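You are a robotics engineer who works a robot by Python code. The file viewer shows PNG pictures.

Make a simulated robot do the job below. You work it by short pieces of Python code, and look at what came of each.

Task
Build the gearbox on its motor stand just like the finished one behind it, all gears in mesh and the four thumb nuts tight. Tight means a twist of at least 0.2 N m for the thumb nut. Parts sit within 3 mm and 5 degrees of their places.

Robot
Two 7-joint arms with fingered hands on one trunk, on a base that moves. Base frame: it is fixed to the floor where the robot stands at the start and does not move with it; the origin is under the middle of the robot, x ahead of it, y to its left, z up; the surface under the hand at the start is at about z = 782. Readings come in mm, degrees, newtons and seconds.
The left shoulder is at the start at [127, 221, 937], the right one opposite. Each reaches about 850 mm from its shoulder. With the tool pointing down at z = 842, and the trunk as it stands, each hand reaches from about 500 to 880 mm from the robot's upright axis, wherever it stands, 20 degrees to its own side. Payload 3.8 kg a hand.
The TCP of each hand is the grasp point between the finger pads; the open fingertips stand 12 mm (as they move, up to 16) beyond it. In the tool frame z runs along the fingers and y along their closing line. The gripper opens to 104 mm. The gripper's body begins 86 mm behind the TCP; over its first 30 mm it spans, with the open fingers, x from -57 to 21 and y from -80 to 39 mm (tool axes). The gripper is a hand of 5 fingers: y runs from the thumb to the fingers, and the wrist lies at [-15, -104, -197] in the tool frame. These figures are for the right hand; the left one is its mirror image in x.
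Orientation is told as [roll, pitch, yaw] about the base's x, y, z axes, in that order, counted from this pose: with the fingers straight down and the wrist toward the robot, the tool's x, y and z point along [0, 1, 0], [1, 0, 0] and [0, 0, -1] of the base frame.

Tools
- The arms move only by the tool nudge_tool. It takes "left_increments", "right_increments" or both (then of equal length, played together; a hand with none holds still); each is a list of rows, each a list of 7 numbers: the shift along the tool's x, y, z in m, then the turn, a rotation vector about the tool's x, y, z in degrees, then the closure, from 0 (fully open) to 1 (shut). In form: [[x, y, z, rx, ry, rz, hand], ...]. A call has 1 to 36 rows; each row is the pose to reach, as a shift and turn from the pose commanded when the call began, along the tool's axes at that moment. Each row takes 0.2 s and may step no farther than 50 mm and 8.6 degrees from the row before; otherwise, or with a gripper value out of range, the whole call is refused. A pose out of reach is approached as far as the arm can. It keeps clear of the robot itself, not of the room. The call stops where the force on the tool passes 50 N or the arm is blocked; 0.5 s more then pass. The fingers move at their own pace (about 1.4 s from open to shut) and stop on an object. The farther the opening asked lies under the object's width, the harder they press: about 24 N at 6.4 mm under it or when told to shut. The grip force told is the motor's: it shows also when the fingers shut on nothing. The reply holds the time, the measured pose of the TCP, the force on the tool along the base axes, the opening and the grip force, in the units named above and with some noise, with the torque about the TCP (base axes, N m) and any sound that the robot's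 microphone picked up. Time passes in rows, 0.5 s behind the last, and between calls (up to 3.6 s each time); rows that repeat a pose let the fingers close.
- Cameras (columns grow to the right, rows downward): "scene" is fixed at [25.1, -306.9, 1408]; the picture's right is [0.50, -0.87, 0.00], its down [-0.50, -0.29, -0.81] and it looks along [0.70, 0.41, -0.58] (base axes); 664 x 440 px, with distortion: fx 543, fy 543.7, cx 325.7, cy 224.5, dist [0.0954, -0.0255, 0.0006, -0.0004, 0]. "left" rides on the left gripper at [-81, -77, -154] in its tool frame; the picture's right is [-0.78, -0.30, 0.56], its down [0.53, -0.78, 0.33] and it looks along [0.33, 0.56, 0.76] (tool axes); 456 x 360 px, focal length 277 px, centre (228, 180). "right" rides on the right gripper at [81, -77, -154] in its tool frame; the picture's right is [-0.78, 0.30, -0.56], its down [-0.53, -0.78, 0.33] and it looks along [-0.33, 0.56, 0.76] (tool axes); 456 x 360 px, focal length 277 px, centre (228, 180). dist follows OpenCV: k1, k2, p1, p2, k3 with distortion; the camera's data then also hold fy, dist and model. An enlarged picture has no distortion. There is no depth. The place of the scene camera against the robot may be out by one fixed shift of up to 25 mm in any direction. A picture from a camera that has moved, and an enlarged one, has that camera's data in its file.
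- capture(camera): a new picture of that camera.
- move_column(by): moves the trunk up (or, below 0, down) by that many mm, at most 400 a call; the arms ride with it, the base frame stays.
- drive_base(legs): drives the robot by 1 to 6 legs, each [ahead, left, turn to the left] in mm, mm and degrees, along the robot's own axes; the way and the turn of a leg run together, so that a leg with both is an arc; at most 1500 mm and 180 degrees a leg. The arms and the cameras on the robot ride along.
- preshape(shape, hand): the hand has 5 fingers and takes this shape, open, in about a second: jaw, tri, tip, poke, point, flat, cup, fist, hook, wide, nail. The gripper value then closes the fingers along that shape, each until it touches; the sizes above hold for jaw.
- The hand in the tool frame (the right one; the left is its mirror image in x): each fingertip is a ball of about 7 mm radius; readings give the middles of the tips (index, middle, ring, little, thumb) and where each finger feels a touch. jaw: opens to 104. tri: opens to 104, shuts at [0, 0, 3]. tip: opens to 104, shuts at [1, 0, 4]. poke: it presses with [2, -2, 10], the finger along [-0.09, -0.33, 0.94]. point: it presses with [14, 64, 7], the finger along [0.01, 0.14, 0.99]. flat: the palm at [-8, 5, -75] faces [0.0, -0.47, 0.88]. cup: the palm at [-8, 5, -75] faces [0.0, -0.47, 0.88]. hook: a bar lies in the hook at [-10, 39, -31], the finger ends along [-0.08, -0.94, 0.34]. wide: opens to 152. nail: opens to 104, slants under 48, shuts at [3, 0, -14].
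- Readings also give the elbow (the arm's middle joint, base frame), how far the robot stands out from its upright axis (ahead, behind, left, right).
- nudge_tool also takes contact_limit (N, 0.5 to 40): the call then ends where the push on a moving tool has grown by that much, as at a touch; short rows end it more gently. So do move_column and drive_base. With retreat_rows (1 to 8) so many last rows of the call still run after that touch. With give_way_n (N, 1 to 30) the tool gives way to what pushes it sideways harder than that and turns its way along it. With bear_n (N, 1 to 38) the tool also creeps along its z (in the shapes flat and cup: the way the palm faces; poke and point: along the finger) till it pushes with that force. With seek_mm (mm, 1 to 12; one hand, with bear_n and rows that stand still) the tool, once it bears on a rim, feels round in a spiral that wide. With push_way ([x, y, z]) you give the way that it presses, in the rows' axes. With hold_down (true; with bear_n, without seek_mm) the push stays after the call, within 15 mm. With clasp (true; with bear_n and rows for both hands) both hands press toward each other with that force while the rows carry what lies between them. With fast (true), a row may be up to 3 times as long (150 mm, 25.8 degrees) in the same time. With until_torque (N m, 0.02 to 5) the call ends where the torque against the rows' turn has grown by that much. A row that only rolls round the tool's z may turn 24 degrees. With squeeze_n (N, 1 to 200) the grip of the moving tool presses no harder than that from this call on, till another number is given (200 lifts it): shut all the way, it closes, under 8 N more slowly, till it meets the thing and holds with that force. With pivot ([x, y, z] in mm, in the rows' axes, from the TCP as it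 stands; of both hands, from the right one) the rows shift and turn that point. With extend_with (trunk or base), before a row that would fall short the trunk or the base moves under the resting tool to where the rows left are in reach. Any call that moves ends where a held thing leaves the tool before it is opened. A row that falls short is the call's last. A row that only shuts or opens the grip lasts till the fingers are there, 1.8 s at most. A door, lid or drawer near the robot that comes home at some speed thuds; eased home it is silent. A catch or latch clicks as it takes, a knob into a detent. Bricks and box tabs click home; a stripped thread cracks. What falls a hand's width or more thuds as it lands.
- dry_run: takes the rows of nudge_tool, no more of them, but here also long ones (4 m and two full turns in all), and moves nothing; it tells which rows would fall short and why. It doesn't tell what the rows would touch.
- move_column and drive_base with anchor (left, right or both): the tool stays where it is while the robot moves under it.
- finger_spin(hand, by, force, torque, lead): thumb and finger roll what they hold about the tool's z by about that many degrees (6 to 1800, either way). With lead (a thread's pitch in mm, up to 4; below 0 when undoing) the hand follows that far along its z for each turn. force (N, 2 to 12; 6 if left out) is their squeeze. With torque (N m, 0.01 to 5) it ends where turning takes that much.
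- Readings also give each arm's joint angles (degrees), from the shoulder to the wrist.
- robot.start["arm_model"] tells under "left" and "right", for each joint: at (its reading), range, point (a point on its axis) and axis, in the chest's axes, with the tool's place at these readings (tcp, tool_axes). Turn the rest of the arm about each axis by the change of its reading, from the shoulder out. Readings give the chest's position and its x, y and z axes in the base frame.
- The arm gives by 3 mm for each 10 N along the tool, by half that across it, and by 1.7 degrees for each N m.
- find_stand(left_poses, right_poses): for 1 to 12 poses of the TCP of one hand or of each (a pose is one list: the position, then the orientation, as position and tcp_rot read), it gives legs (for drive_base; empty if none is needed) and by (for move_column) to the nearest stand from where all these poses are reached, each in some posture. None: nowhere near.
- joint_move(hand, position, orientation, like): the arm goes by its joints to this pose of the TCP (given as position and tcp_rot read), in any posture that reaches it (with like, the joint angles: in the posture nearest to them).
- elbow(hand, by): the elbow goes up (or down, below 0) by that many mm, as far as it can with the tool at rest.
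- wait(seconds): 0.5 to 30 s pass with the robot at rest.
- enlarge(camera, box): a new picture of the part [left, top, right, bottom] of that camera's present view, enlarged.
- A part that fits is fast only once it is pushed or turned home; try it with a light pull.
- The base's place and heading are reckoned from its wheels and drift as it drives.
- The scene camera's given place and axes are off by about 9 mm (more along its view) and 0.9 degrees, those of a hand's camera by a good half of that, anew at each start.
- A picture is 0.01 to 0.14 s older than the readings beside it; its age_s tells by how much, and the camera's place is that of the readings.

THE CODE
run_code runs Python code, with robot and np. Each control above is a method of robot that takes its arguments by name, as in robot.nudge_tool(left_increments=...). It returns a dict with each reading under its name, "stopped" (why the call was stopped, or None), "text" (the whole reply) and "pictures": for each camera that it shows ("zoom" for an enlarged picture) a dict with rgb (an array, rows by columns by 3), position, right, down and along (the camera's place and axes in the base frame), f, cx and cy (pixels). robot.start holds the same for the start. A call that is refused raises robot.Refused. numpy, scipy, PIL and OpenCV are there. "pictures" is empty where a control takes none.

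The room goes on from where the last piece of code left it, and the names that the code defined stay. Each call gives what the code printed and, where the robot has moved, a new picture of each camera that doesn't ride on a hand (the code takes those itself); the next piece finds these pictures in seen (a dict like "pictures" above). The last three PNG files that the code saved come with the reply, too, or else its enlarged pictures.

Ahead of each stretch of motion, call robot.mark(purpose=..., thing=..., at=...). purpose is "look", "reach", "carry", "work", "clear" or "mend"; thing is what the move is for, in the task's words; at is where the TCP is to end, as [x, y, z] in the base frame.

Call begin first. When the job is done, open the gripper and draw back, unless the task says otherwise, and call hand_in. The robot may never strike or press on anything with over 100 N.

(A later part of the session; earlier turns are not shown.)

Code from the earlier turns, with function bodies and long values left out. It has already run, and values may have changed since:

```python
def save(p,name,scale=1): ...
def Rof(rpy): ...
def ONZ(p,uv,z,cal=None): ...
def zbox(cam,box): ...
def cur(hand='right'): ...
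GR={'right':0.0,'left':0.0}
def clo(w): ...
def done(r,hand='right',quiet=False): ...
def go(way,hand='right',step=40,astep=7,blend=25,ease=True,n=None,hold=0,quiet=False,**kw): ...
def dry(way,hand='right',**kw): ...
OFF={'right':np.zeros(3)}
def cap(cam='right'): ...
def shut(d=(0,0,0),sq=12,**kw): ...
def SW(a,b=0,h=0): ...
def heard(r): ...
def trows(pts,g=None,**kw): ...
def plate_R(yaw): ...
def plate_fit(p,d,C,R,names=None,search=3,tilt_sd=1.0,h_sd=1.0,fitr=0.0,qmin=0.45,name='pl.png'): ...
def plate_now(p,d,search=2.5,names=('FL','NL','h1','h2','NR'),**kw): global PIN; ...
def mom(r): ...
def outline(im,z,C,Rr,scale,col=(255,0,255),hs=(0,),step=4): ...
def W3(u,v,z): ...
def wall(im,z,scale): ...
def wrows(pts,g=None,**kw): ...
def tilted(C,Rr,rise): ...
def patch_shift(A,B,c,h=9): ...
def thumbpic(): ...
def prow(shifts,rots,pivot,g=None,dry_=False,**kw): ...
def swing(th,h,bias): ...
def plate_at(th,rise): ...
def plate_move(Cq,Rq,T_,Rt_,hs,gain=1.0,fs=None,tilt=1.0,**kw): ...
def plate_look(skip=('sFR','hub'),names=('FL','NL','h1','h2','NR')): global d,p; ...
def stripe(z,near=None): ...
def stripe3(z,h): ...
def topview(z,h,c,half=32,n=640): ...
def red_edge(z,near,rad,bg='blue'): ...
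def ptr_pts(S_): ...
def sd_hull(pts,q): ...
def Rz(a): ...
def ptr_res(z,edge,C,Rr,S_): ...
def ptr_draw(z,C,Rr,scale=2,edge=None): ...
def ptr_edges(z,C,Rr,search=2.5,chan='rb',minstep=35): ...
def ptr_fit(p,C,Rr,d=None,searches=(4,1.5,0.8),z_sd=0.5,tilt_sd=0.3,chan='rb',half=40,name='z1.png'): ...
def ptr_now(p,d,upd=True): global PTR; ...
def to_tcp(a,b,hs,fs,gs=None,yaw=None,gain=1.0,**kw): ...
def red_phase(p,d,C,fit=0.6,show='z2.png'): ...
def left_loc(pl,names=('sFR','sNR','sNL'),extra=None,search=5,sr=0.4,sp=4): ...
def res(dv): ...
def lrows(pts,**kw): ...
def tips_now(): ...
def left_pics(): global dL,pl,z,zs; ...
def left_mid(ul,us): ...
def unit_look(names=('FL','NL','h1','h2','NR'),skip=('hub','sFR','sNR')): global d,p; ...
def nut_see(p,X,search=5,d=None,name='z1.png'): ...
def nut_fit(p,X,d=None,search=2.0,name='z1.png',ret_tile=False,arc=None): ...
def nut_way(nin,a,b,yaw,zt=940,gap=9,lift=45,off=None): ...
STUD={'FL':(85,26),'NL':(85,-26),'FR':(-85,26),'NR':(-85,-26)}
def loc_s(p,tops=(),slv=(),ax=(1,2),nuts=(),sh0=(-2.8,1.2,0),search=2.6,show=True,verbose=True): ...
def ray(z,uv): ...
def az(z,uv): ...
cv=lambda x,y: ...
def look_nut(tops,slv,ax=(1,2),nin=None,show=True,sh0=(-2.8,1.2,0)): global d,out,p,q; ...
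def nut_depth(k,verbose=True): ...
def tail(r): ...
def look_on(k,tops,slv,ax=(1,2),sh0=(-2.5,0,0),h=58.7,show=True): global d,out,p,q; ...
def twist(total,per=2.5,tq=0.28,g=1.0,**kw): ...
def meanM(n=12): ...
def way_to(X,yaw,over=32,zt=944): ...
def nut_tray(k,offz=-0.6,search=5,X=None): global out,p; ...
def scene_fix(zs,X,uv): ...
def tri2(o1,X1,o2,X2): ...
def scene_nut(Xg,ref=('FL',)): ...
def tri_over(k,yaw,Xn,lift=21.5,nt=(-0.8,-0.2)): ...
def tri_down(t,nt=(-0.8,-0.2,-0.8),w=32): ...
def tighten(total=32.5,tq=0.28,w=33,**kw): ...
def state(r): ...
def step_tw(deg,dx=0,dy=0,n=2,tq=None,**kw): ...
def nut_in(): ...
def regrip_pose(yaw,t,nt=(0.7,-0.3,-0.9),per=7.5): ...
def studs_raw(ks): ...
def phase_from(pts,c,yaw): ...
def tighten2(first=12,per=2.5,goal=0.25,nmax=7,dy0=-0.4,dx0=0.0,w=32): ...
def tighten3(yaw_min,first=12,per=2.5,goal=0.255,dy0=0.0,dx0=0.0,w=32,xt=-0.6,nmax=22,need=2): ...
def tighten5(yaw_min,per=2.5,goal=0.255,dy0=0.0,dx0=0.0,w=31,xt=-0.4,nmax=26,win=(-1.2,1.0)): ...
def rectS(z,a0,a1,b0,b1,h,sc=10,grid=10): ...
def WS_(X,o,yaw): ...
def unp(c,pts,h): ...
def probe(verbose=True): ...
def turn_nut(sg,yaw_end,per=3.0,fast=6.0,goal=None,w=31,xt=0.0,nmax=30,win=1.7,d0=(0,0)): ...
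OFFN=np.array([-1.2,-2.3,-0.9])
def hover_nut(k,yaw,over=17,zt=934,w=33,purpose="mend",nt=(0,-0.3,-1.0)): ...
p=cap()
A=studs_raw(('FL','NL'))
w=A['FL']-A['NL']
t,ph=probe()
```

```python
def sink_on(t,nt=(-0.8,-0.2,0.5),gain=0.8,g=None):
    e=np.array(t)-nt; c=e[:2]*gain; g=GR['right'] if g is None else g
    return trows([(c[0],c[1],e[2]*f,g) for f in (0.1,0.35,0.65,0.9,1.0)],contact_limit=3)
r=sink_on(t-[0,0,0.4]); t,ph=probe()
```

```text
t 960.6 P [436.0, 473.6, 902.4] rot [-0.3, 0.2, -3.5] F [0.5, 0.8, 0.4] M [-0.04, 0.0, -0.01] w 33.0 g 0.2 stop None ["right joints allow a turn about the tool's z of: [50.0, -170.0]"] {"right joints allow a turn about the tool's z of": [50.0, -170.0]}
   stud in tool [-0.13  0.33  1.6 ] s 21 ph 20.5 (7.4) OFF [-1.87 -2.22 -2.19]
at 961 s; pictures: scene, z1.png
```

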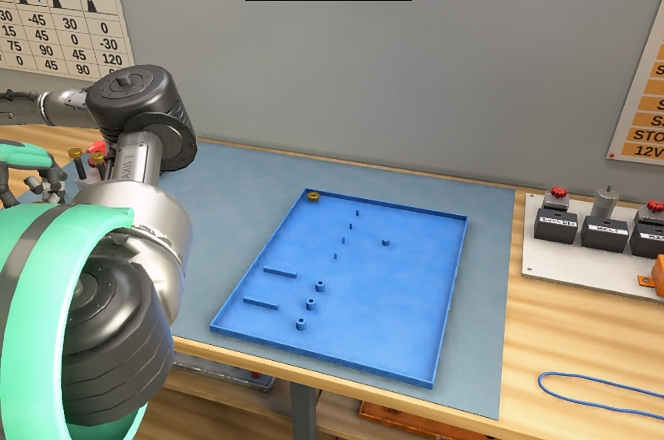

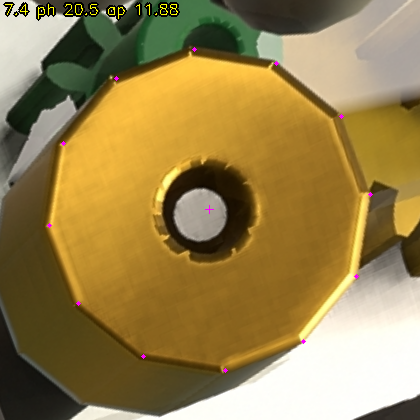

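```python
H=turn_nut(-1,85,xt=-0.2,win=2.0,d0=(0.3,0.3))
```

```text
yaw -3.5 Mz -0.02 F_tool [-0.14  0.91 -0.  ] g 16.5 tips [[8.5, 12.9, 3.4], [-8.5, 14.6, 4.2], [0.9, -16.8, 2.9]] touch [[5.8, 9.1, 3.5], [-7.5, 10.1, 3.7], None, None, [-1.2, -11.5, 3.1]]
   stud in tool [-1.16 -0.05  1.03] s 23 ph 19.0 (5.4) OFF [-1.9  -3.03 -0.71]
   yaw 1.6 Mz -0.09 F_tool [-0.1  0.1  0.1] g 23.2 tips [[8.5, 12.9, 3.4], [-8.8, 14.1, 4.3], [2.0, -16.5, 3.0]] touch [[7.0, 8.6, 3.1], [-7.5, 9.4, 4.3], None, None, [0.2, -11.9, 3.5]]
   stud in tool [-0.86 -0.15  1.32] s 22 ph 20.0 (4.9) OFF [-1.85 -2.94 -0.8 ]
   yaw 6.0 Mz -0.11 F_tool [ 1.65 -0.43  0.8 ] g 24.0 tips [[8.3, 13.3, 3.4], [-8.8, 14.1, 4.3], [2.4, -16.1, 3.7]] touch [[5.3, 10.3, 3.7], [-7.3, 9.7, 4.0], None, None, [1.2, -12.6, 3.3]]
   stud in tool [-0.51  0.13  1.31] s 21 ph 20.5 (4.9) OFF [-1.71 -3.06 -0.8 ]
   yaw 8.7 Mz -0.23 F_tool [ 0.64 -0.21 -0.  ] g 23.2 tips [[8.3, 13.3, 3.4], [-8.8, 14.1, 4.3], [2.4, -16.1, 3.7]] touch [[7.1, 9.3, 3.4], [-6.5, 10.2, 3.8], None, None, [1.7, -11.6, 2.9]]
   stud in tool [-0.72 -0.01  1.42] s 21 ph 21.5 (4.7) OFF [-1.59 -3.04 -0.91]
   yaw 11.8 Mz -0.24 F_tool [ 0.84 -1.56 -0.3 ] g 24.0 tips [[8.3, 13.3, 3.4], [-8.7, 13.1, 3.9], [2.4, -16.1, 3.7]] touch [[6.4, 9.7, 3.9], [-7.3, 10.2, 3.9], None, None, [0.9, -12.0, 2.9]]
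   stud in tool [-0.5  -0.06  1.48] s 20 ph 23.0 (4.3) OFF [-1.69 -2.94 -0.97]
   yaw 17.6 Mz -0.18 F_tool [ 1.83 -0.78  0.79] g 24.0 tips [[7.4, 13.3, 3.7], [-9.3, 14.1, 3.8], [1.9, -16.4, 3.3]] touch [[7.1, 9.8, 4.3], [-7.2, 10.6, 4.3], None, None, [0.4, -12.3, 2.9]]
   stud in tool [-1.08  0.09  1.74] s 19 ph 4.0 (4.3) OFF [-1.57 -3.04 -1.12]
   yaw 24.0 Mz -0.11 F_tool [ 5.56 -0.7   0.43] g 24.3 tips [[9.2, 11.6, 3.0], [-8.4, 15.6, 3.8], [-2.8, -15.7, 2.9]] touch [[6.0, 8.8, 3.2], [-8.2, 12.3, 4.2], None, None, [-4.0, -12.1, 3.5]]
   stud in tool [-3.11  0.93  2.7 ] s 16 ph 22.0 (4.7) OFF [-1.07 -3.62 -2.7 ]
END 0.113  bad
t 969.1 P [435.3, 473.5, 903.5] rot [0.1, 0.4, 23.9] F [0.4, -0.3, -0.2] M [0.01, 0.01, 0.02] w 30.2 g 0.1 stop None ["right joints allow a turn about the tool's z of: [70.0, -150.0]"] {'right_mean force': [-0.94, 1.26, -0.64], "right joints allow a turn about the tool's z of": [70.0, -150.0]}
['right_mean force: [-0.94, 1.26, -0.64]']
   stud in tool [-1.49  0.84  2.32] s 15 ph 26.5 (7.4) OFF [-1.56 -3.18 -1.82]
[(0.09, 1.0), (0.11, 1.5), (0.23, 2.5), (0.239, 4.0), (0.179, 15.0), (0.113, 33.0)] final ph 26.5
at 969 s; pictures: scene, z1.png
```

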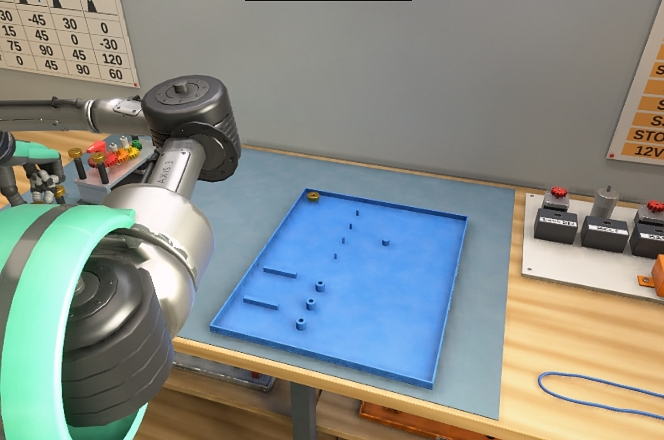

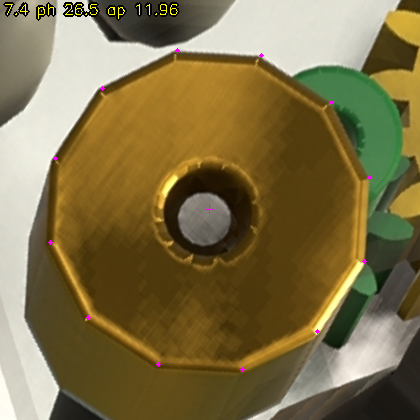

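```python
OFFN=np.array([-0.8,-1.2,-0.5])
r=hover_nut('FL',31.5,zt=921,over=16)
CUR={'k':'FL','tops':('FL','NL'),'ax':(1,)}; t,ph=probe()
if np.linalg.norm(t[:2])<6:
    r=sink_on(t,nt=(-0.6,-0.2,0.7)); t,ph=probe()
p=cap(); save(p,'a.png',2)
```

```text
t 970.3 P [488.4, 488.7, 920.2] rot [-0.3, 0.2, 31.5] F [0.7, 0.3, -0.3] M [0.01, -0.04, 0.0] w 31.4 g 0.0 stop None ["right joints allow a turn about the tool's z of: [70.0, -110.0]"] {"right joints allow a turn about the tool's z of": [70.0, -110.0]}
[]
off aim [ 1.06 -1.28  1.36]
   stud in tool [ 0.93 -2.61 18.4 ] s 18 ph 25.0 (7.4) OFF [-2.26 -3.06 -1.18]
t 971.6 P [486.3, 488.9, 902.0] rot [-0.3, -0.1, 31.4] F [0.0, 0.3, 0.1] M [-0.02, -0.03, 0.01] w 31.4 g 0.1 stop None ["right joints allow a turn about the tool's z of: [70.0, -110.0]"] {"right joints allow a turn about the tool's z of": [70.0, -110.0]}
   stud in tool [-0.88 -0.5  -0.14] s 15 ph 25.5 (8.1) OFF [-1.34 -3.15 -0.84]
at 972 s; pictures: scene, z1.png, a.png
```

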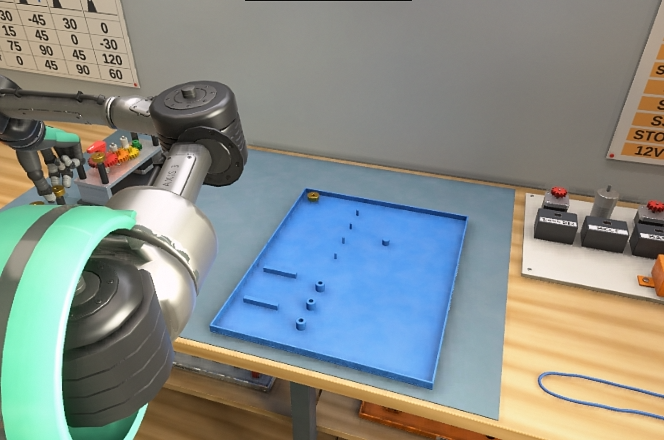

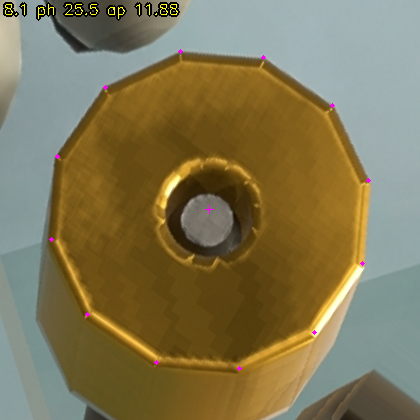

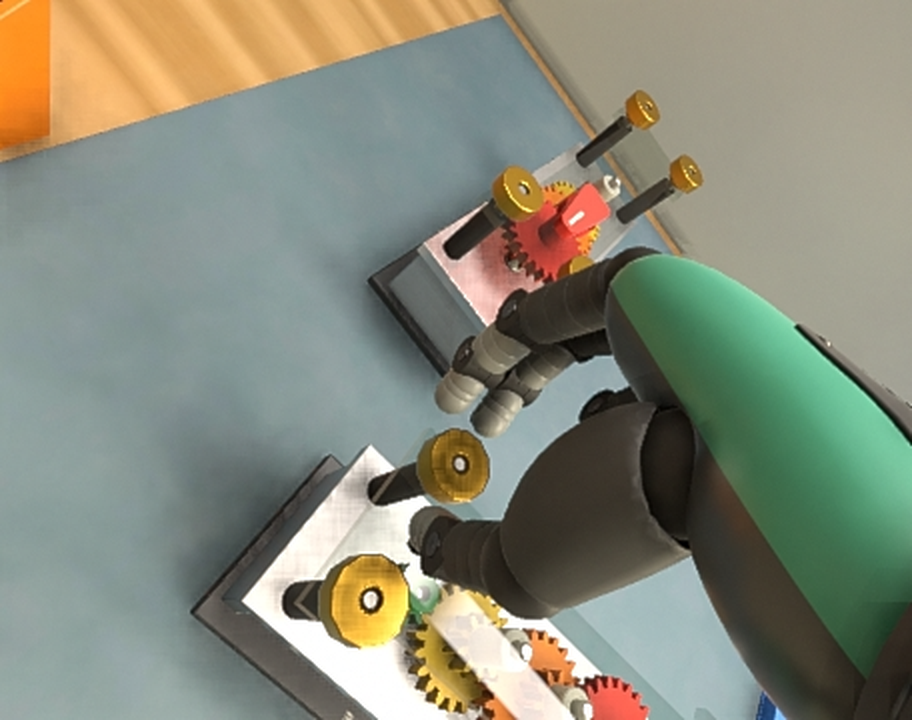

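```python
H=turn_nut(-1,110,xt=-0.3,win=2.0,d0=(0,0))
```

```text
yaw 31.4 Mz 0.00 F_tool [-0.05  0.09  0.  ] g 17.0 tips [[9.7, 13.2, 2.6], [-8.5, 13.4, 3.7], [0.1, -16.7, 2.2]] touch [[6.6, 9.6, 3.0], [-6.8, 10.2, 4.4], None, None, [-1.1, -11.9, 2.6]]
   stud in tool [-1.1  -0.13  0.27] s 15 ph 26.0 (5.4) OFF [-1.12 -3.32 -1.26]
   yaw 36.8 Mz -0.08 F_tool [ 1.51  0.14 -1.41] g 24.4 tips [[9.7, 13.2, 2.6], [-9.3, 14.4, 3.8], [2.2, -16.0, 3.2]] touch [[6.5, 9.0, 2.9], [-7.9, 9.5, 4.4], None, None, [0.0, -11.9, 3.1]]
   stud in tool [-1.08 -0.04  0.19] s 16 ph 24.5 (5.1) OFF [-1.32 -3.39 -1.37]
   yaw 40.7 Mz -0.15 F_tool [ 0.83 -2.05 -1.5 ] g 24.1 tips [[10.5, 12.5, 3.8], [-8.0, 14.1, 3.9], [2.4, -17.4, 3.5]] touch [[8.2, 8.5, 4.0], [-6.1, 8.5, 4.3], None, None, [1.0, -13.1, 3.1]]
   stud in tool [ 0.3  -0.69 -0.15] s 18 ph 26.0 (4.9) OFF [-3.46 -3.67 -1.04]
   yaw 43.9 Mz -0.21 F_tool [ 1.21 -3.14 -1.  ] g 23.7 tips [[10.5, 12.5, 3.8], [-8.0, 14.1, 3.9], [2.4, -17.4, 3.5]] touch [[8.3, 8.3, 4.2], [-5.4, 8.9, 4.7], None, None, [0.0, -13.2, 2.9]]
   stud in tool [-0.05 -0.78  0.28] s 17 ph 27.0 (4.9) OFF [-3.12 -3.72 -1.46]
   yaw 47.1 Mz -0.08 F_tool [ 3.   -2.64 -1.41] g 23.7 tips [[9.6, 12.7, 3.6], [-11.0, 13.0, 3.0], [1.8, -16.2, 2.7]] touch [[5.7, 8.4, 3.9], [-9.6, 8.5, 2.7], None, None, [0.1, -12.4, 3.0]]
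   stud in tool [-1.99 -0.06  0.19] s 17 ph 26.5 (5.2) OFF [-2.01 -2.89 -0.87]
   yaw 50.1 Mz -0.21 F_tool [ 4.81 -2.98 -0.01] g 24.5 tips [[10.2, 12.7, 3.3], [-11.1, 12.8, 3.2], [1.8, -16.2, 2.7]] touch [[5.4, 9.5, 4.3], [-8.0, 9.2, 2.8], None, None, [0.5, -11.9, 3.3]]
   stud in tool [-1.87 -0.04  0.22] s 17 ph 29.5 (5.0) OFF [-1.88 -2.75 -0.9 ]
   yaw 55.9 Mz -0.12 F_tool [ 6.56 -2.26 -0.22] g 24.0 tips [[9.1, 12.1, 2.8], [-9.7, 14.7, 4.2], [-1.9, -15.9, 2.9]] touch [[6.7, 8.0, 3.1], [-7.9, 11.4, 4.2], None, None, [-3.0, -11.3, 3.1]]
   stud in tool [-2.46  0.25  0.14] s 16 ph 14.0 (5.4) OFF [-2.21 -3.45 -1.32]
   yaw 62.0 Mz 0.08 F_tool [ 7.14 -2.33 -0.22] g 24.0 tips [[8.9, 11.3, 3.5], [-15.9, 12.3, 2.1], [-7.3, -14.5, 1.7]] touch [[5.6, 7.8, 3.1], [-13.3, 9.1, 2.4], None, None, [-6.3, -9.1, 2.4]]
   stud in tool [-3.63  1.64 -0.74] s 14 ph 17.5 (5.5) OFF [ 0.33 -1.42  0.18]
END -0.077 done bad
t 981.6 P [484.2, 490.2, 902.0] rot [-0.1, -0.4, 62.1] F [-0.3, 0.0, 1.0] M [-0.02, 0.02, 0.0] w 31.7 g 0.0 stop None ["right joints allow a turn about the tool's z of: [100.0, -80.0]"] {'right_mean force': [0.62, -0.2, 0.87], "right joints allow a turn about the tool's z of": [100.0, -80.0]}
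['right_mean force: [0.62, -0.2, 0.87]']
   stud in tool [-3.81  1.33 -1.22] s 14 ph 17.0 (7.3) OFF [ 0.29 -1.22  0.27]
[(0.08, -1.5), (0.15, 0.0), (0.209, 1.0), (0.075, 0.5), (0.204, 3.5), (0.116, 18.0), (-0.077, 21.5)] final ph 17.0
at 982 s; pictures: scene, z1.png
```

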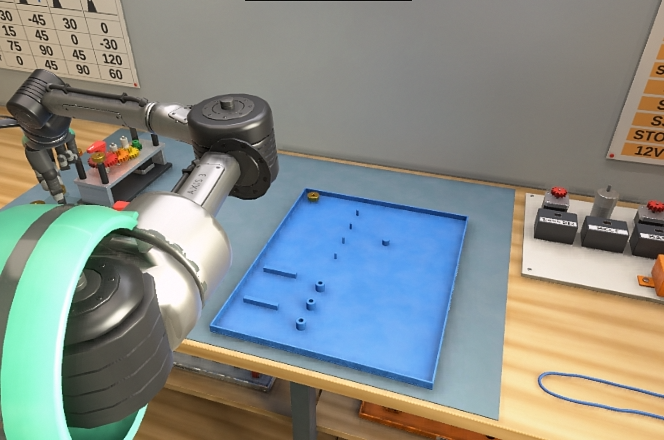

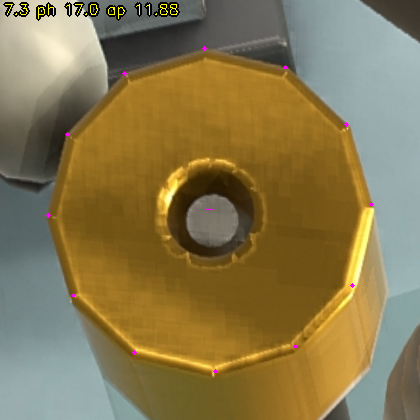

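```python
p=cap(); A=studs_raw(('FL','NL')); w=A['FL']-A['NL']; print('yaw',np.degrees(np.arctan2(w[1],w[0])),np.linalg.norm(w),OFF)
P0,Rt=cur(); sh=Rt@np.array([-3.6,1.3,0])*0.85
robot.mark(purpose="mend",thing="thumb nut",at=(P0+sh).tolist())
r=go([(P0+sh+[0,0,9],50)],n=3)
r=robot.preshape(shape='tip',hand='right'); done(r); GR['right']=0.0
t,ph=probe()
e=t-np.array([0.3,-0.2,0.4]); c=e[:2]*0.8; g_=clo(31)
r=trows([(c[0],c[1],e[2]*f,g_) for f in (0.05,0.15,0.35,0.6,0.88,1.0)],contact_limit=3); print(r['right_fingertips'])
t,ph=probe(); p=cap(); save(p,'a.png',2)
```

```text
FL [-0.74 -0.91  0.  ] 14.0768385
NL [ 0.23 -0.95  0.  ] 18.788988
yaw 16.125136739720123 52.05234967952771 {'right': array([ 1.26, -0.33, -0.18])}
t 982.6 P [491.7, 487.9, 910.5] rot [-0.2, 0.3, 50.0] F [0.1, -0.2, -1.4] M [0.0, 0.01, -0.02] w 31.4 g 0.1 stop None ["right joints allow a turn about the tool's z of: [80.0, -90.0]"] {"right joints allow a turn about the tool's z of": [80.0, -90.0]}
t 983.5 P [491.6, 488.0, 910.5] rot [-0.2, 0.3, 50.1] F [-0.4, -0.2, 1.0] M [0.01, -0.01, -0.02] w 98.4 g 0.1 stop None [] {}
   stud in tool [ 3.29 -1.16  8.81] s 17 ph 16.0 (7.6) OFF [ 0.46 -2.03 -1.32]
t 987.0 P [489.0, 487.9, 902.9] rot [-0.4, 0.4, 50.2] F [-0.1, 0.0, -0.1] M [-0.01, 0.02, 0.02] w 31.3 g 0.1 stop stopped in row 6 (right hand): the force on the tool changed by as much as was asked; the commanded pose now lies on the row's line, as far along as the tool got ["right joints allow a turn about the tool's z of: [80.0, -90.0]", "stopped in row 6 (right hand): the force on the tool changed by as much as was asked; the commanded pose now lies on the row's line, as far along as the tool got"] {"right joints allow a turn about the tool's z of": [80.0, -90.0]}
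[[-0.4, 23.5, 4.0], [-9.1, -4.3, -47.3], [-25.3, -6.9, -56.3], [-36.3, -8.9, -62.3], [-0.5, -23.3, 3.6]]
   stud in tool [ 0.36 -0.23  0.71] s 15 ph 17.0 (7.2) OFF [ 0.72 -2.99 -0.8 ]
at 987 s; pictures: scene, z1.png, a.png
```

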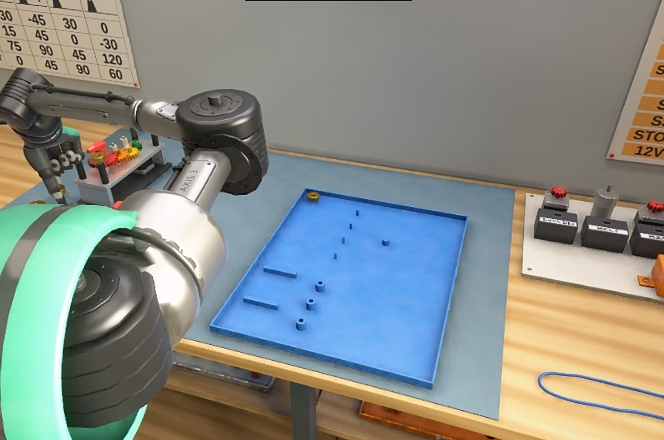

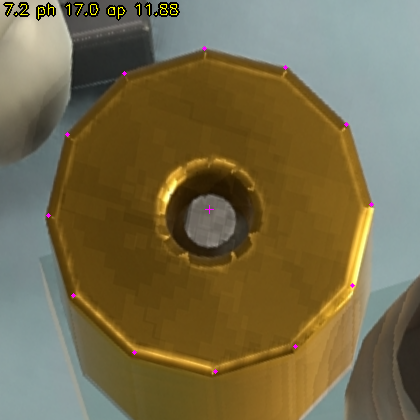

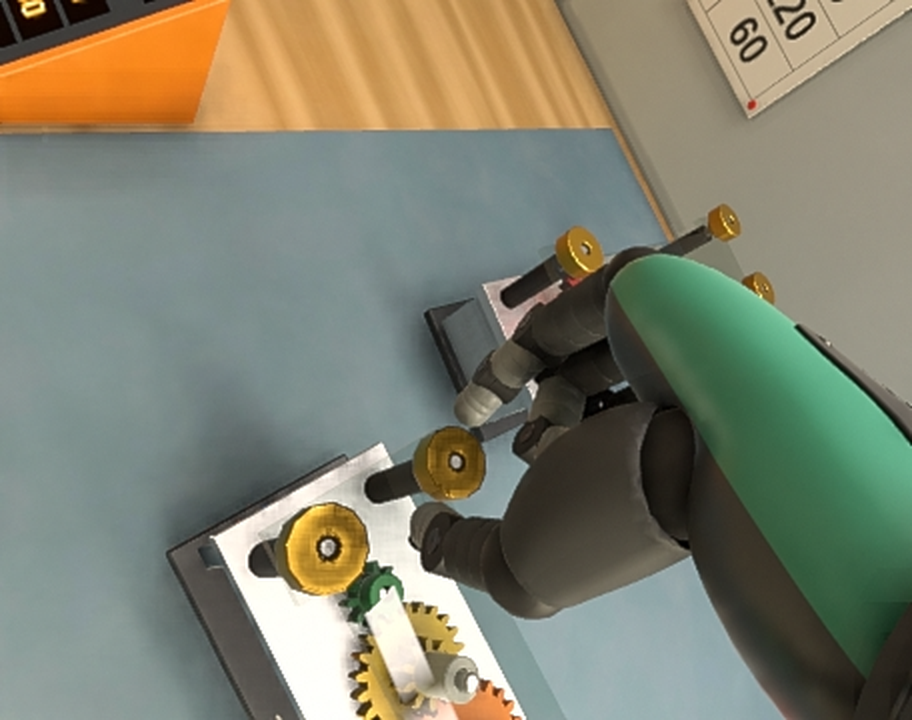

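```python
r=robot.finger_spin(hand='right',by=-1260,force=6,lead=-1.2); done(r); tail(r); print(r['right_fingertips'])
p=cap(); save(p,'a.png',2)
zz=zbox('right',[188,200,264,260]); save(zz,'b.png',2)
```

```text
t 1059.3 P [487.9, 487.9, 904.7] rot [0.2, 0.4, 120.4] F [-0.6, -0.2, 0.0] M [0.02, -0.02, -0.02] w 25.6 g 0.0 stop None ['fingers rolled: -610.0', 'strokes: 7'] {'right_mean force': [-0.25, -0.09, -0.01]}
['fingers rolled: -610.0', 'strokes: 7']
[[0.3, 21.7, 3.6], [-8.7, -2.4, -48.0], [-25.3, -6.9, -56.3], [-35.9, -7.9, -62.1], [0.0, -22.8, 3.9]]
at 1059 s; pictures: scene, a.png, b.png
```

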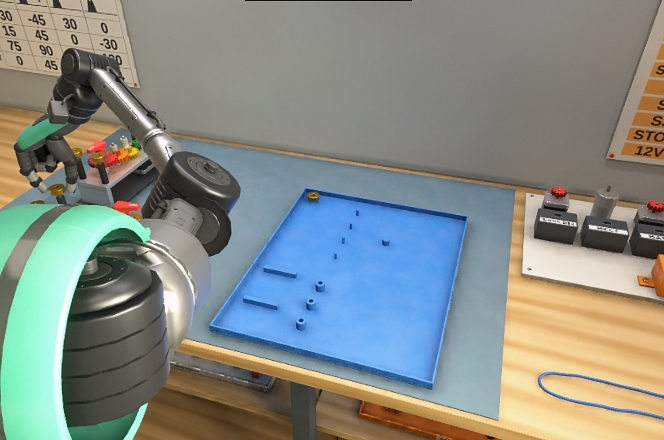

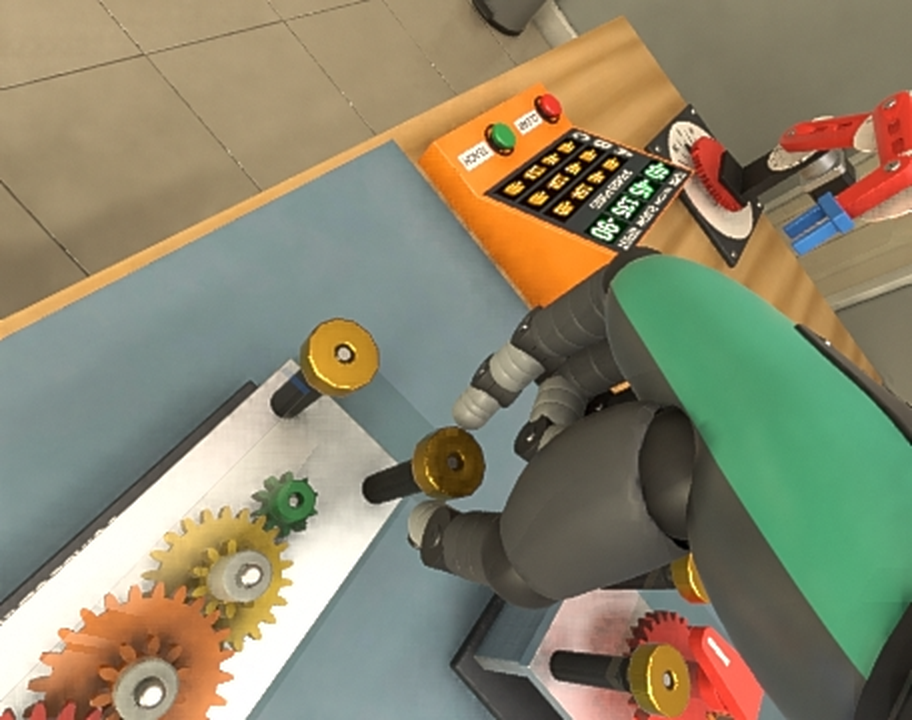

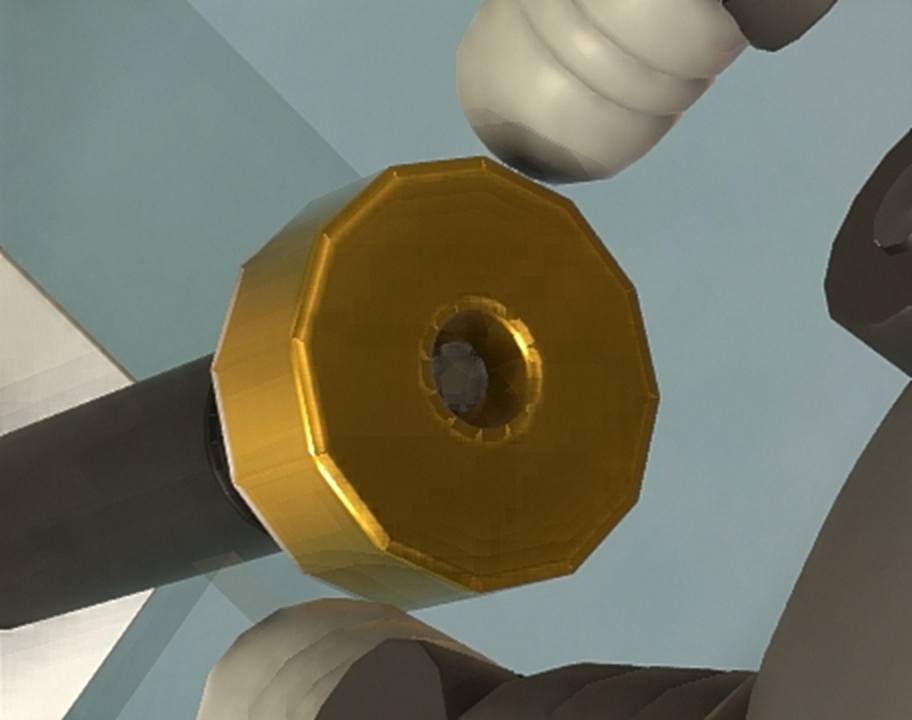

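```python
r=robot.finger_spin(hand='right',by=-800,force=6,lead=-1.1); done(r); tail(r); print(r['right_fingertips'])
p=cap(); save(p,'a.png',2)
zz=zbox('right',[188,200,264,260]); save(zz,'b.png',2)
```

```text
t 1129.4 P [486.5, 490.0, 907.2] rot [0.2, 0.3, 120.2] F [0.8, 0.7, -0.3] M [-0.01, -0.01, -0.01] w 27.1 g 0.1 stop None ['fingers rolled: -540.0', 'strokes: 7'] {'right_mean force': [0.23, 0.11, -0.31]}
['fingers rolled: -540.0', 'strokes: 7']
[[-0.3, 20.2, 4.2], [-8.6, -3.6, -47.9], [-25.3, -6.9, -56.3], [-37.2, -8.5, -62.3], [0.5, -20.8, 2.2]]
at 1129 s; pictures: scene, a.png, b.png
```

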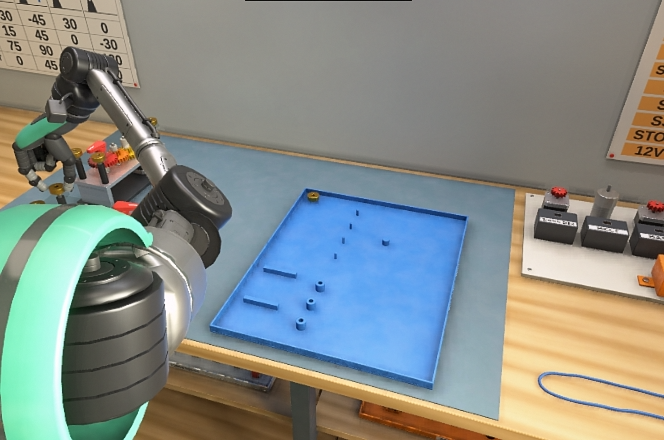

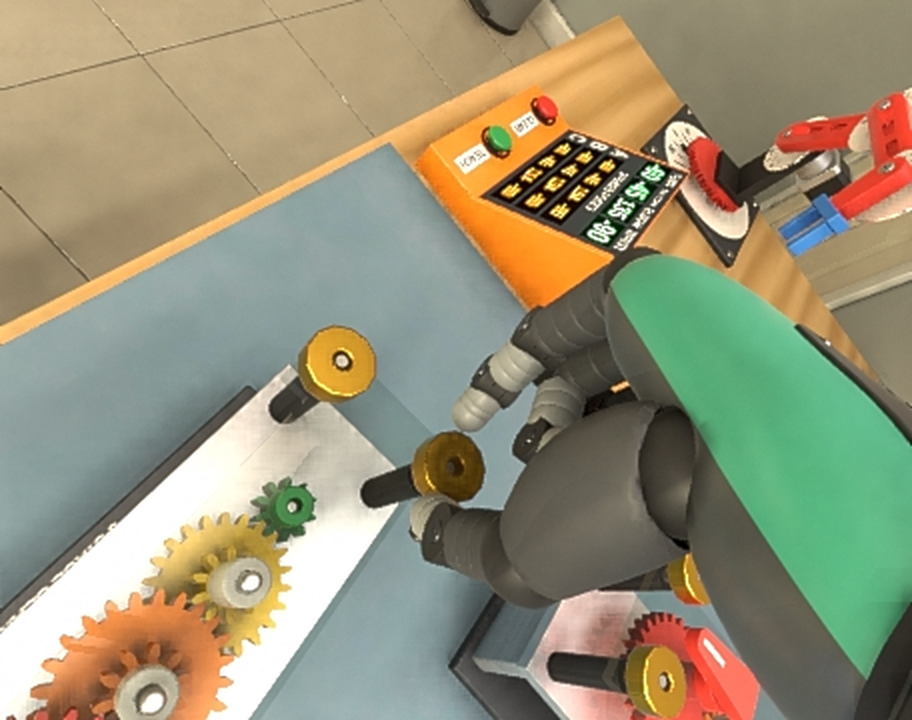

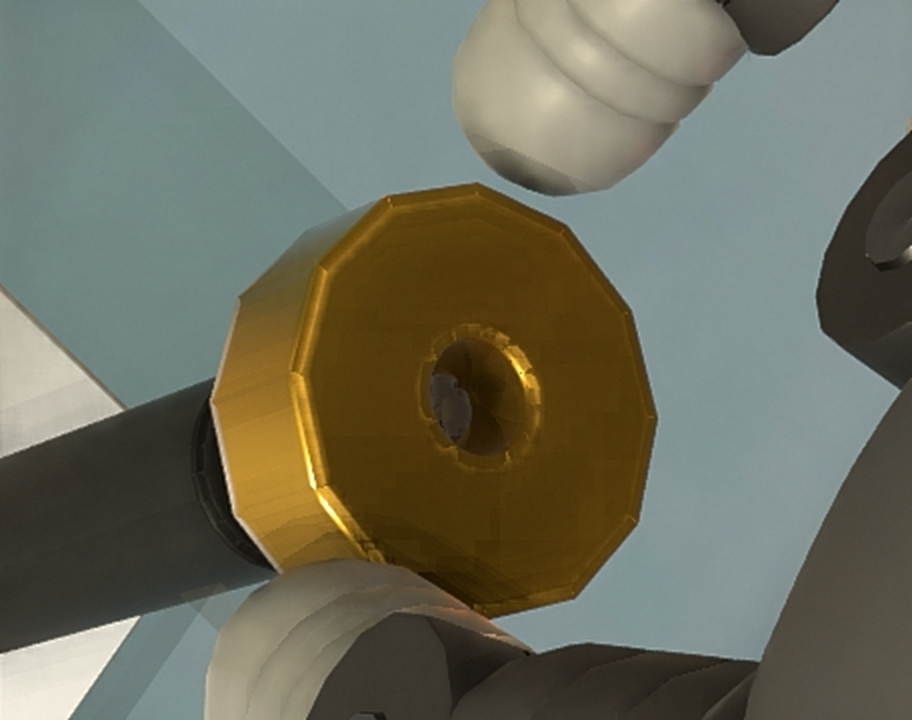

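```python
r=robot.finger_spin(hand='right',by=-170,force=5); done(r); tail(r); print(r['right_fingertips'])
zz=zbox('right',[188,200,264,260]); save(zz,'b.png',2)
```

```text
t 1144.2 P [486.8, 489.8, 906.7] rot [0.2, 0.3, 120.2] F [0.2, -0.1, 0.3] M [0.01, 0.01, 0.0] w 28.7 g 0.0 stop None ['fingers rolled: -168.0', 'strokes: 6'] {'right_mean force': [0.74, -1.24, 0.11]}
['fingers rolled: -168.0', 'strokes: 6']
[[1.0, 21.1, 4.0], [-8.0, -3.2, -49.8], [-24.4, -6.3, -57.6], [-35.6, -6.6, -64.3], [0.4, -21.8, 3.1]]
at 1144 s; pictures: scene, b.png
```

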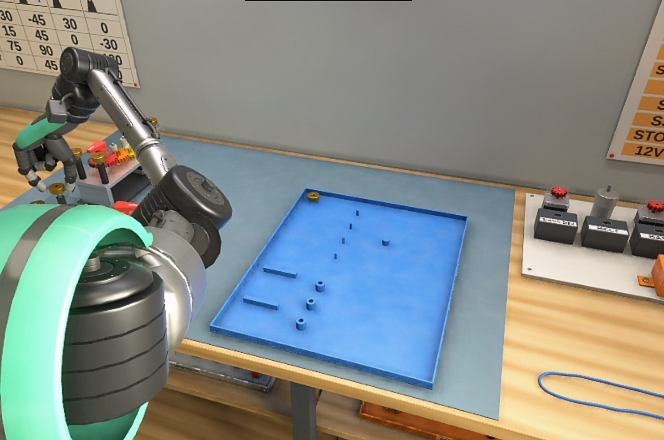

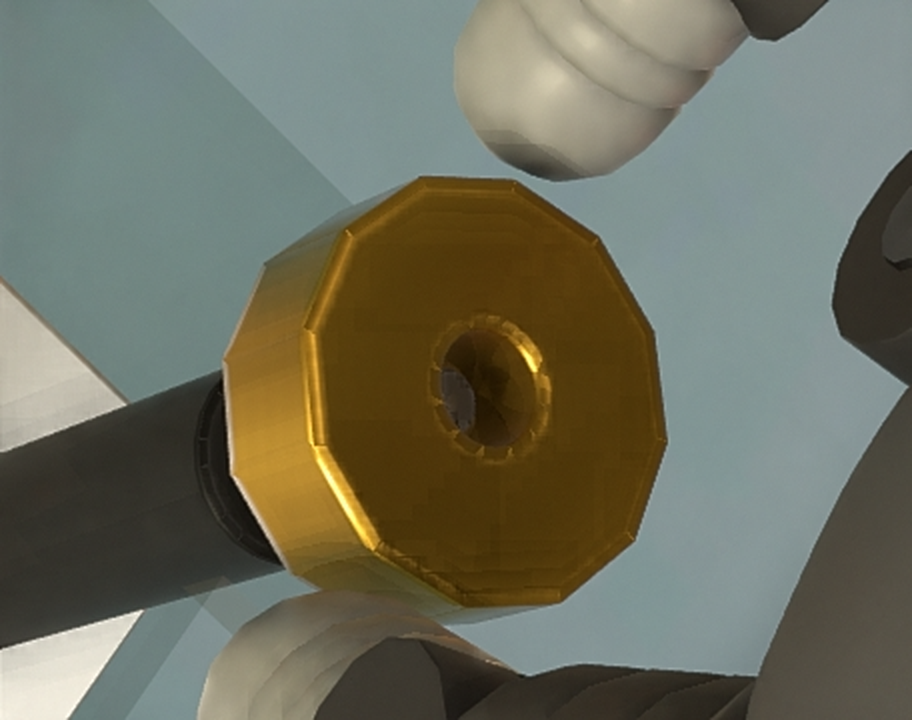

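```python
GR['right']=clo(28.7)
r=shut((0,-0.8,0),sq=5); print(r['right_fingertips'])
r=trows([(0,0,-z_) for z_ in (1.5,3,5,7.5,10,13)],contact_limit=2.5); heard(r)
p=cap(); save(p,'a.png',2)
```

```text
t 1145.7 P [487.3, 488.1, 907.1] rot [0.1, 0.3, 120.2] F [-0.2, -0.1, -0.6] M [0.0, 0.01, 0.01] w 21.3 g 5.0 stop None ["right joints allow a turn about the tool's z of: [150.0, -20.0]"] {'right_touch': [[0.1, 11.9, 3.8], None, None, None, [1.3, -10.6, 2.8]], "right joints allow a turn about the tool's z of": [150.0, -20.0]}
[[0.7, 17.0, 3.4], [-8.4, -2.9, -52.7], [-25.0, -6.5, -59.6], [-35.7, -8.1, -65.8], [-0.3, -17.6, 2.7]]
t 1146.9 P [487.8, 487.0, 907.6] rot [0.1, 0.3, 120.2] F [0.7, -0.2, -0.8] M [0.02, 0.02, -0.04] w 21.2 g 5.7 stop stopped in row 4 (right hand): the force on the tool changed by as much as was asked; the commanded pose now lies on the row's line, as far along as the tool got ["right joints allow a turn about the tool's z of: [150.0, -20.0]", "stopped in row 4 (right hand): the force on the tool changed by as much as was asked; the commanded pose now lies on the row's line, as far along as the tool got"] {'right_touch': [[-0.3, 11.6, 4.5], None, None, None, [1.0, -11.0, 3.5]], "right joints allow a turn about the tool's z of": [150.0, -20.0]}
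['stopped in row 4 (right hand): the force on the tool changed by as much as was asked; the ']
at 1147 s; pictures: scene, a.png
```

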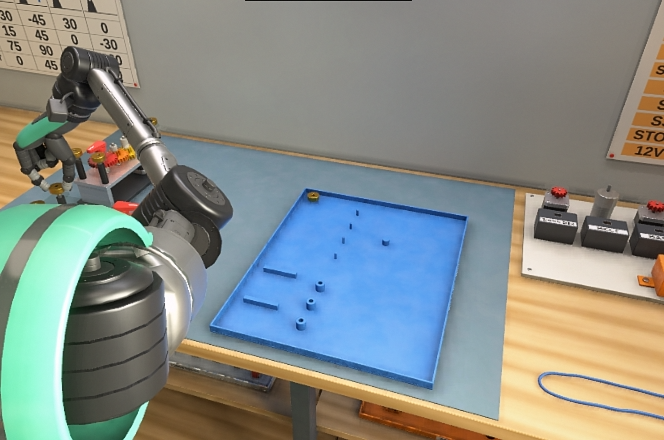

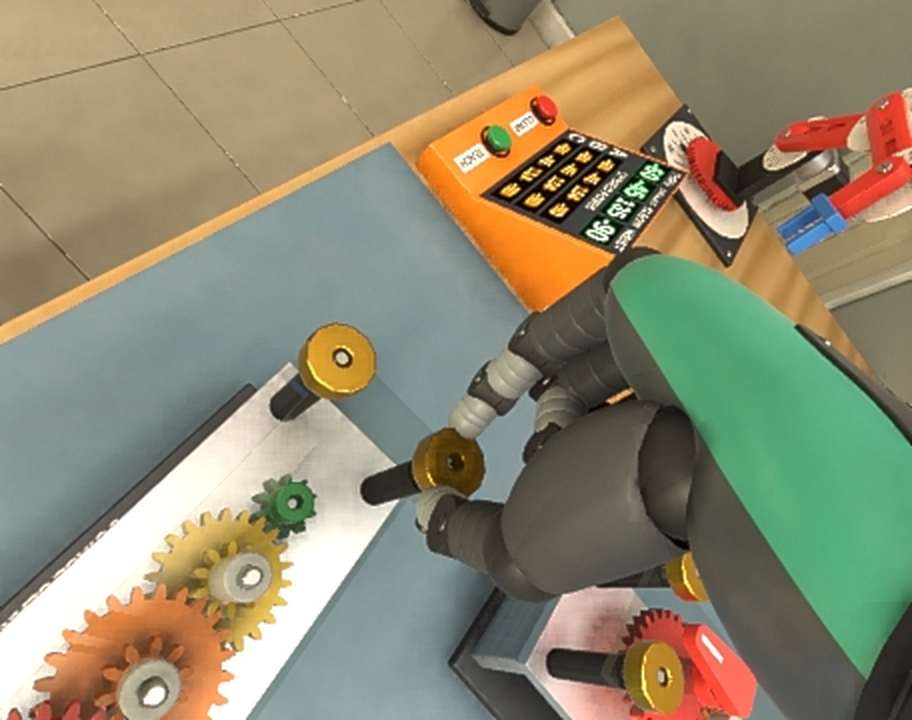

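```python
r=robot.finger_spin(hand='right',by=-200,force=5); done(r); tail(r); print(r['right_fingertips']); GR['right']=clo(r['right_gripper_width'])
zz=zbox('right',[188,200,264,260]); save(zz,'b.png',2)
if r['right_gripper_force']<2:
    r=shut((0,0,0),sq=5); print(r['right_fingertips'])
else: GR['right']=1.0
r=trows([(0,0,-z_) for z_ in (1.5,3,5,7.5,10,13)],contact_limit=2.5); heard(r)
p=cap(); save(p,'a.png',2)
```

```text
t 1159.6 P [487.6, 487.2, 907.8] rot [0.1, 0.3, 120.2] F [-0.3, 0.7, -0.8] M [-0.01, -0.01, 0.0] w 31.1 g 0.0 stop None ['fingers rolled: -197.0', 'strokes: 6'] {}
['fingers rolled: -197.0', 'strokes: 6']
[[1.6, 21.3, 4.1], [-8.2, -3.6, -48.3], [-25.4, -5.9, -56.6], [-36.0, -7.1, -63.0], [-2.9, -22.5, 2.5]]
t 1160.9 P [487.5, 487.1, 907.7] rot [0.1, 0.3, 120.2] F [0.5, 0.3, 0.5] M [0.01, 0.02, 0.03] w 20.1 g 5.5 stop None ["right joints allow a turn about the tool's z of: [150.0, -20.0]"] {'right_mean force': [0.24, 0.09, 0.11], 'right_touch': [[0.2, 12.0, 4.1], None, None, None, [0.5, -12.2, 3.0]], "right joints allow a turn about the tool's z of": [150.0, -20.0]}
[[0.1, 17.3, 3.5], [-9.2, -2.7, -52.9], [-24.9, -7.0, -60.1], [-34.3, -7.9, -65.5], [-0.4, -17.9, 2.6]]
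t 1162.5 P [488.0, 489.4, 921.4] rot [0.2, 0.3, 120.2] F [0.0, 0.8, -0.2] M [0.01, -0.03, 0.0] w 21.9 g 5.2 stop None ["right joints allow a turn about the tool's z of: [150.0, -20.0]"] {'right_touch': [[0.3, 12.1, 5.4], None, None, None, [0.9, -11.9, 2.5]], "right joints allow a turn about the tool's z of": [150.0, -20.0]}
[]
at 1163 s; pictures: scene, b.png, a.png
```

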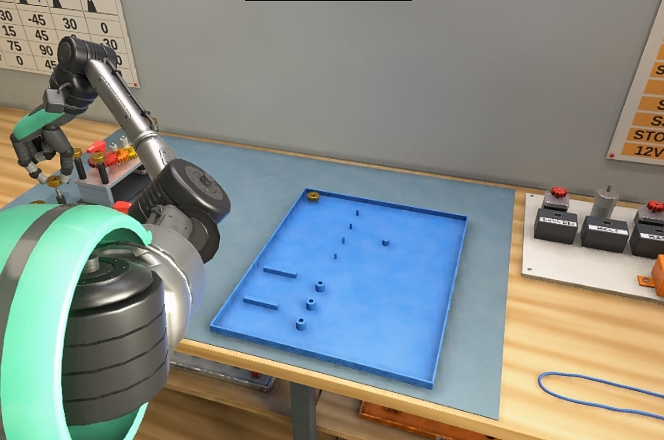

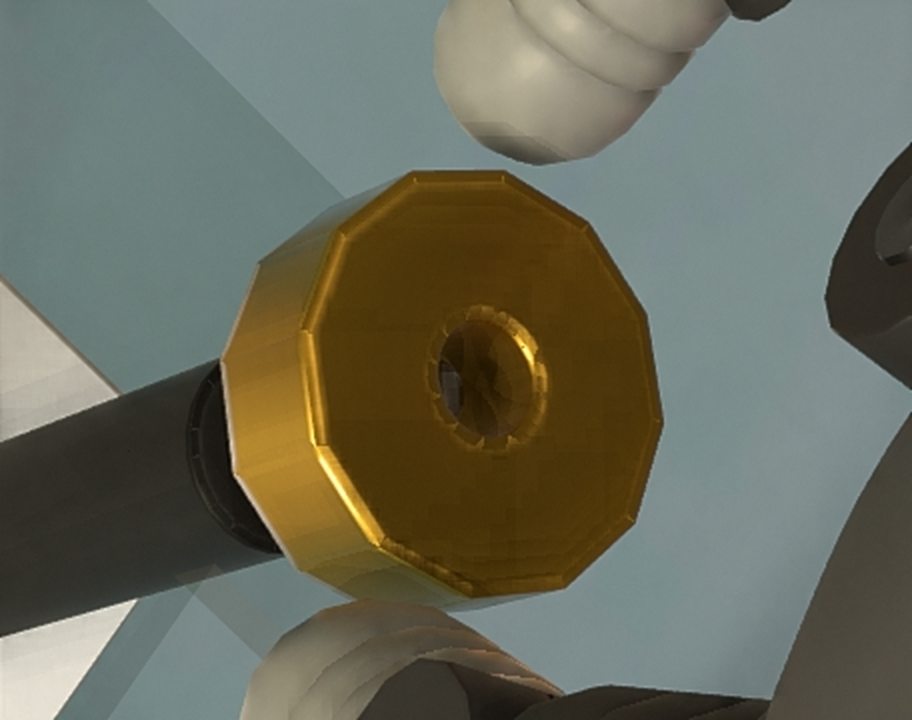

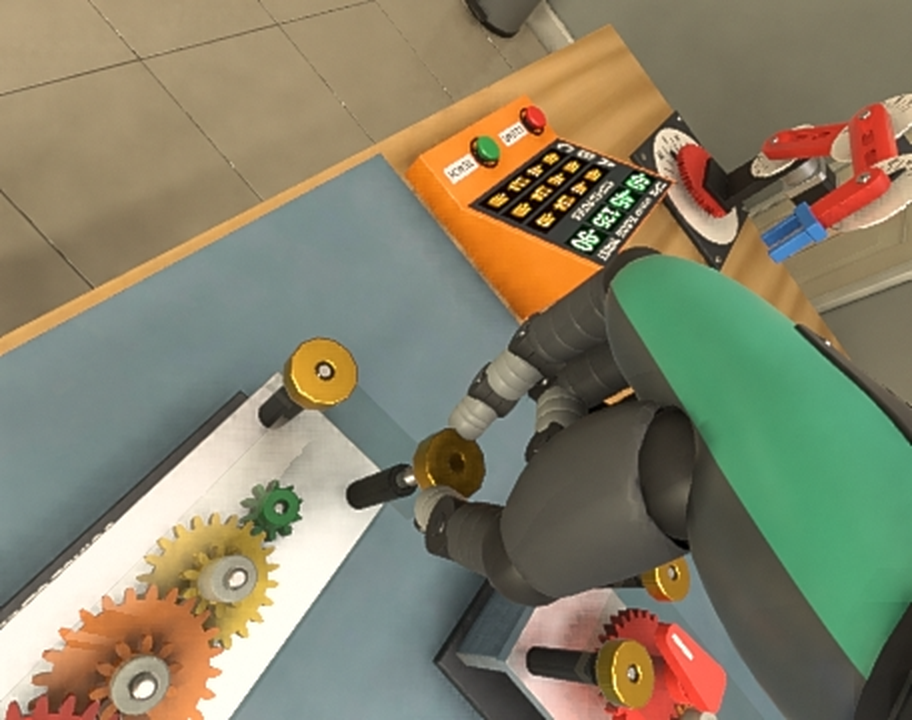

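```python
PARK={'FL':(np.array([675,420.]),30),'NL':(np.array([690,365.]),20),'NR':(np.array([680,300.]),-30)}
def park_way(k):
    xy,yaw=PARK[k]; P0=cur()[0]; Tn=np.r_[xy,805.]
    mid=P0+(Tn-P0)*0.85; mid[2]=932
    return Tn,[([P0[0],P0[1],936],None),(mid,yaw),(Tn+[0,0,45],yaw),(Tn,yaw)]
Tn,way=park_way('FL'); dry(way+[(Tn-[0,0,12],30)],blend=22)
print(ONZ(p,(437/2,662/2),790),ONZ(p,(500/2,590/2),790))
```

```text
every row is in reach
right fingertips at the last pose, as now bent (base frame): [[689.0, 428.0, 789.0], [677.0, 410.0, 850.0], [682.0, 395.0, 857.0], [688.0, 384.0, 862.0], [659.0, 410.0, 791.0]]
[592.4 503.1 790. ] [591.26 560.11 790.  ]
at 1163 s; pictures: scene
```

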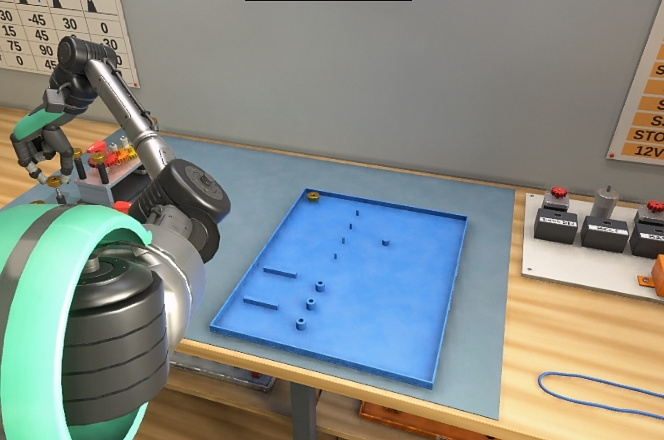

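```python
robot.mark(purpose="mend",thing="thumb nut",at=(Tn-[0,0,10]).tolist())
r=go(way,blend=22); heard(r)
r=wrows([(0,0,-z_) for z_ in (3,5.5,7.5,9,10.5,12,13.5,15)],contact_limit=2); heard(r)
p=cap(); save(p,'a.png',2)
```

```text
t 1166.7 P [673.6, 418.4, 804.9] rot [0.1, -0.1, 30.0] F [0.1, -0.1, 0.7] M [-0.03, 0.0, -0.02] w 21.9 g 4.5 stop None ["right joints allow a turn about the tool's z of: [50.0, -50.0]"] {'right_touch': [[0.5, 11.9, 4.5], None, None, None, [1.2, -11.9, 3.8]], "right joints allow a turn about the tool's z of": [50.0, -50.0]}
[]
t 1168.3 P [674.4, 420.1, 796.7] rot [0.1, -0.2, 30.0] F [-0.4, 0.7, 0.5] M [0.02, 0.0, -0.03] w 21.1 g 4.8 stop stopped in row 6 (right hand): the force on the tool changed by as much as was asked; the commanded pose now lies on the row's line, as far along as the tool got ["right joints allow a turn about the tool's z of: [50.0, -50.0]", "stopped in row 6 (right hand): the force on the tool changed by as much as was asked; the commanded pose now lies on the row's line, as far along as the tool got"] {'right_touch': [[-0.2, 12.8, 3.8], None, None, None, [0.0, -13.1, 2.2]], "right joints allow a turn about the tool's z of": [50.0, -50.0]}
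['stopped in row 6 (right hand): the force on the tool changed by as much as was asked; the ']
at 1168 s; pictures: scene, a.png
```

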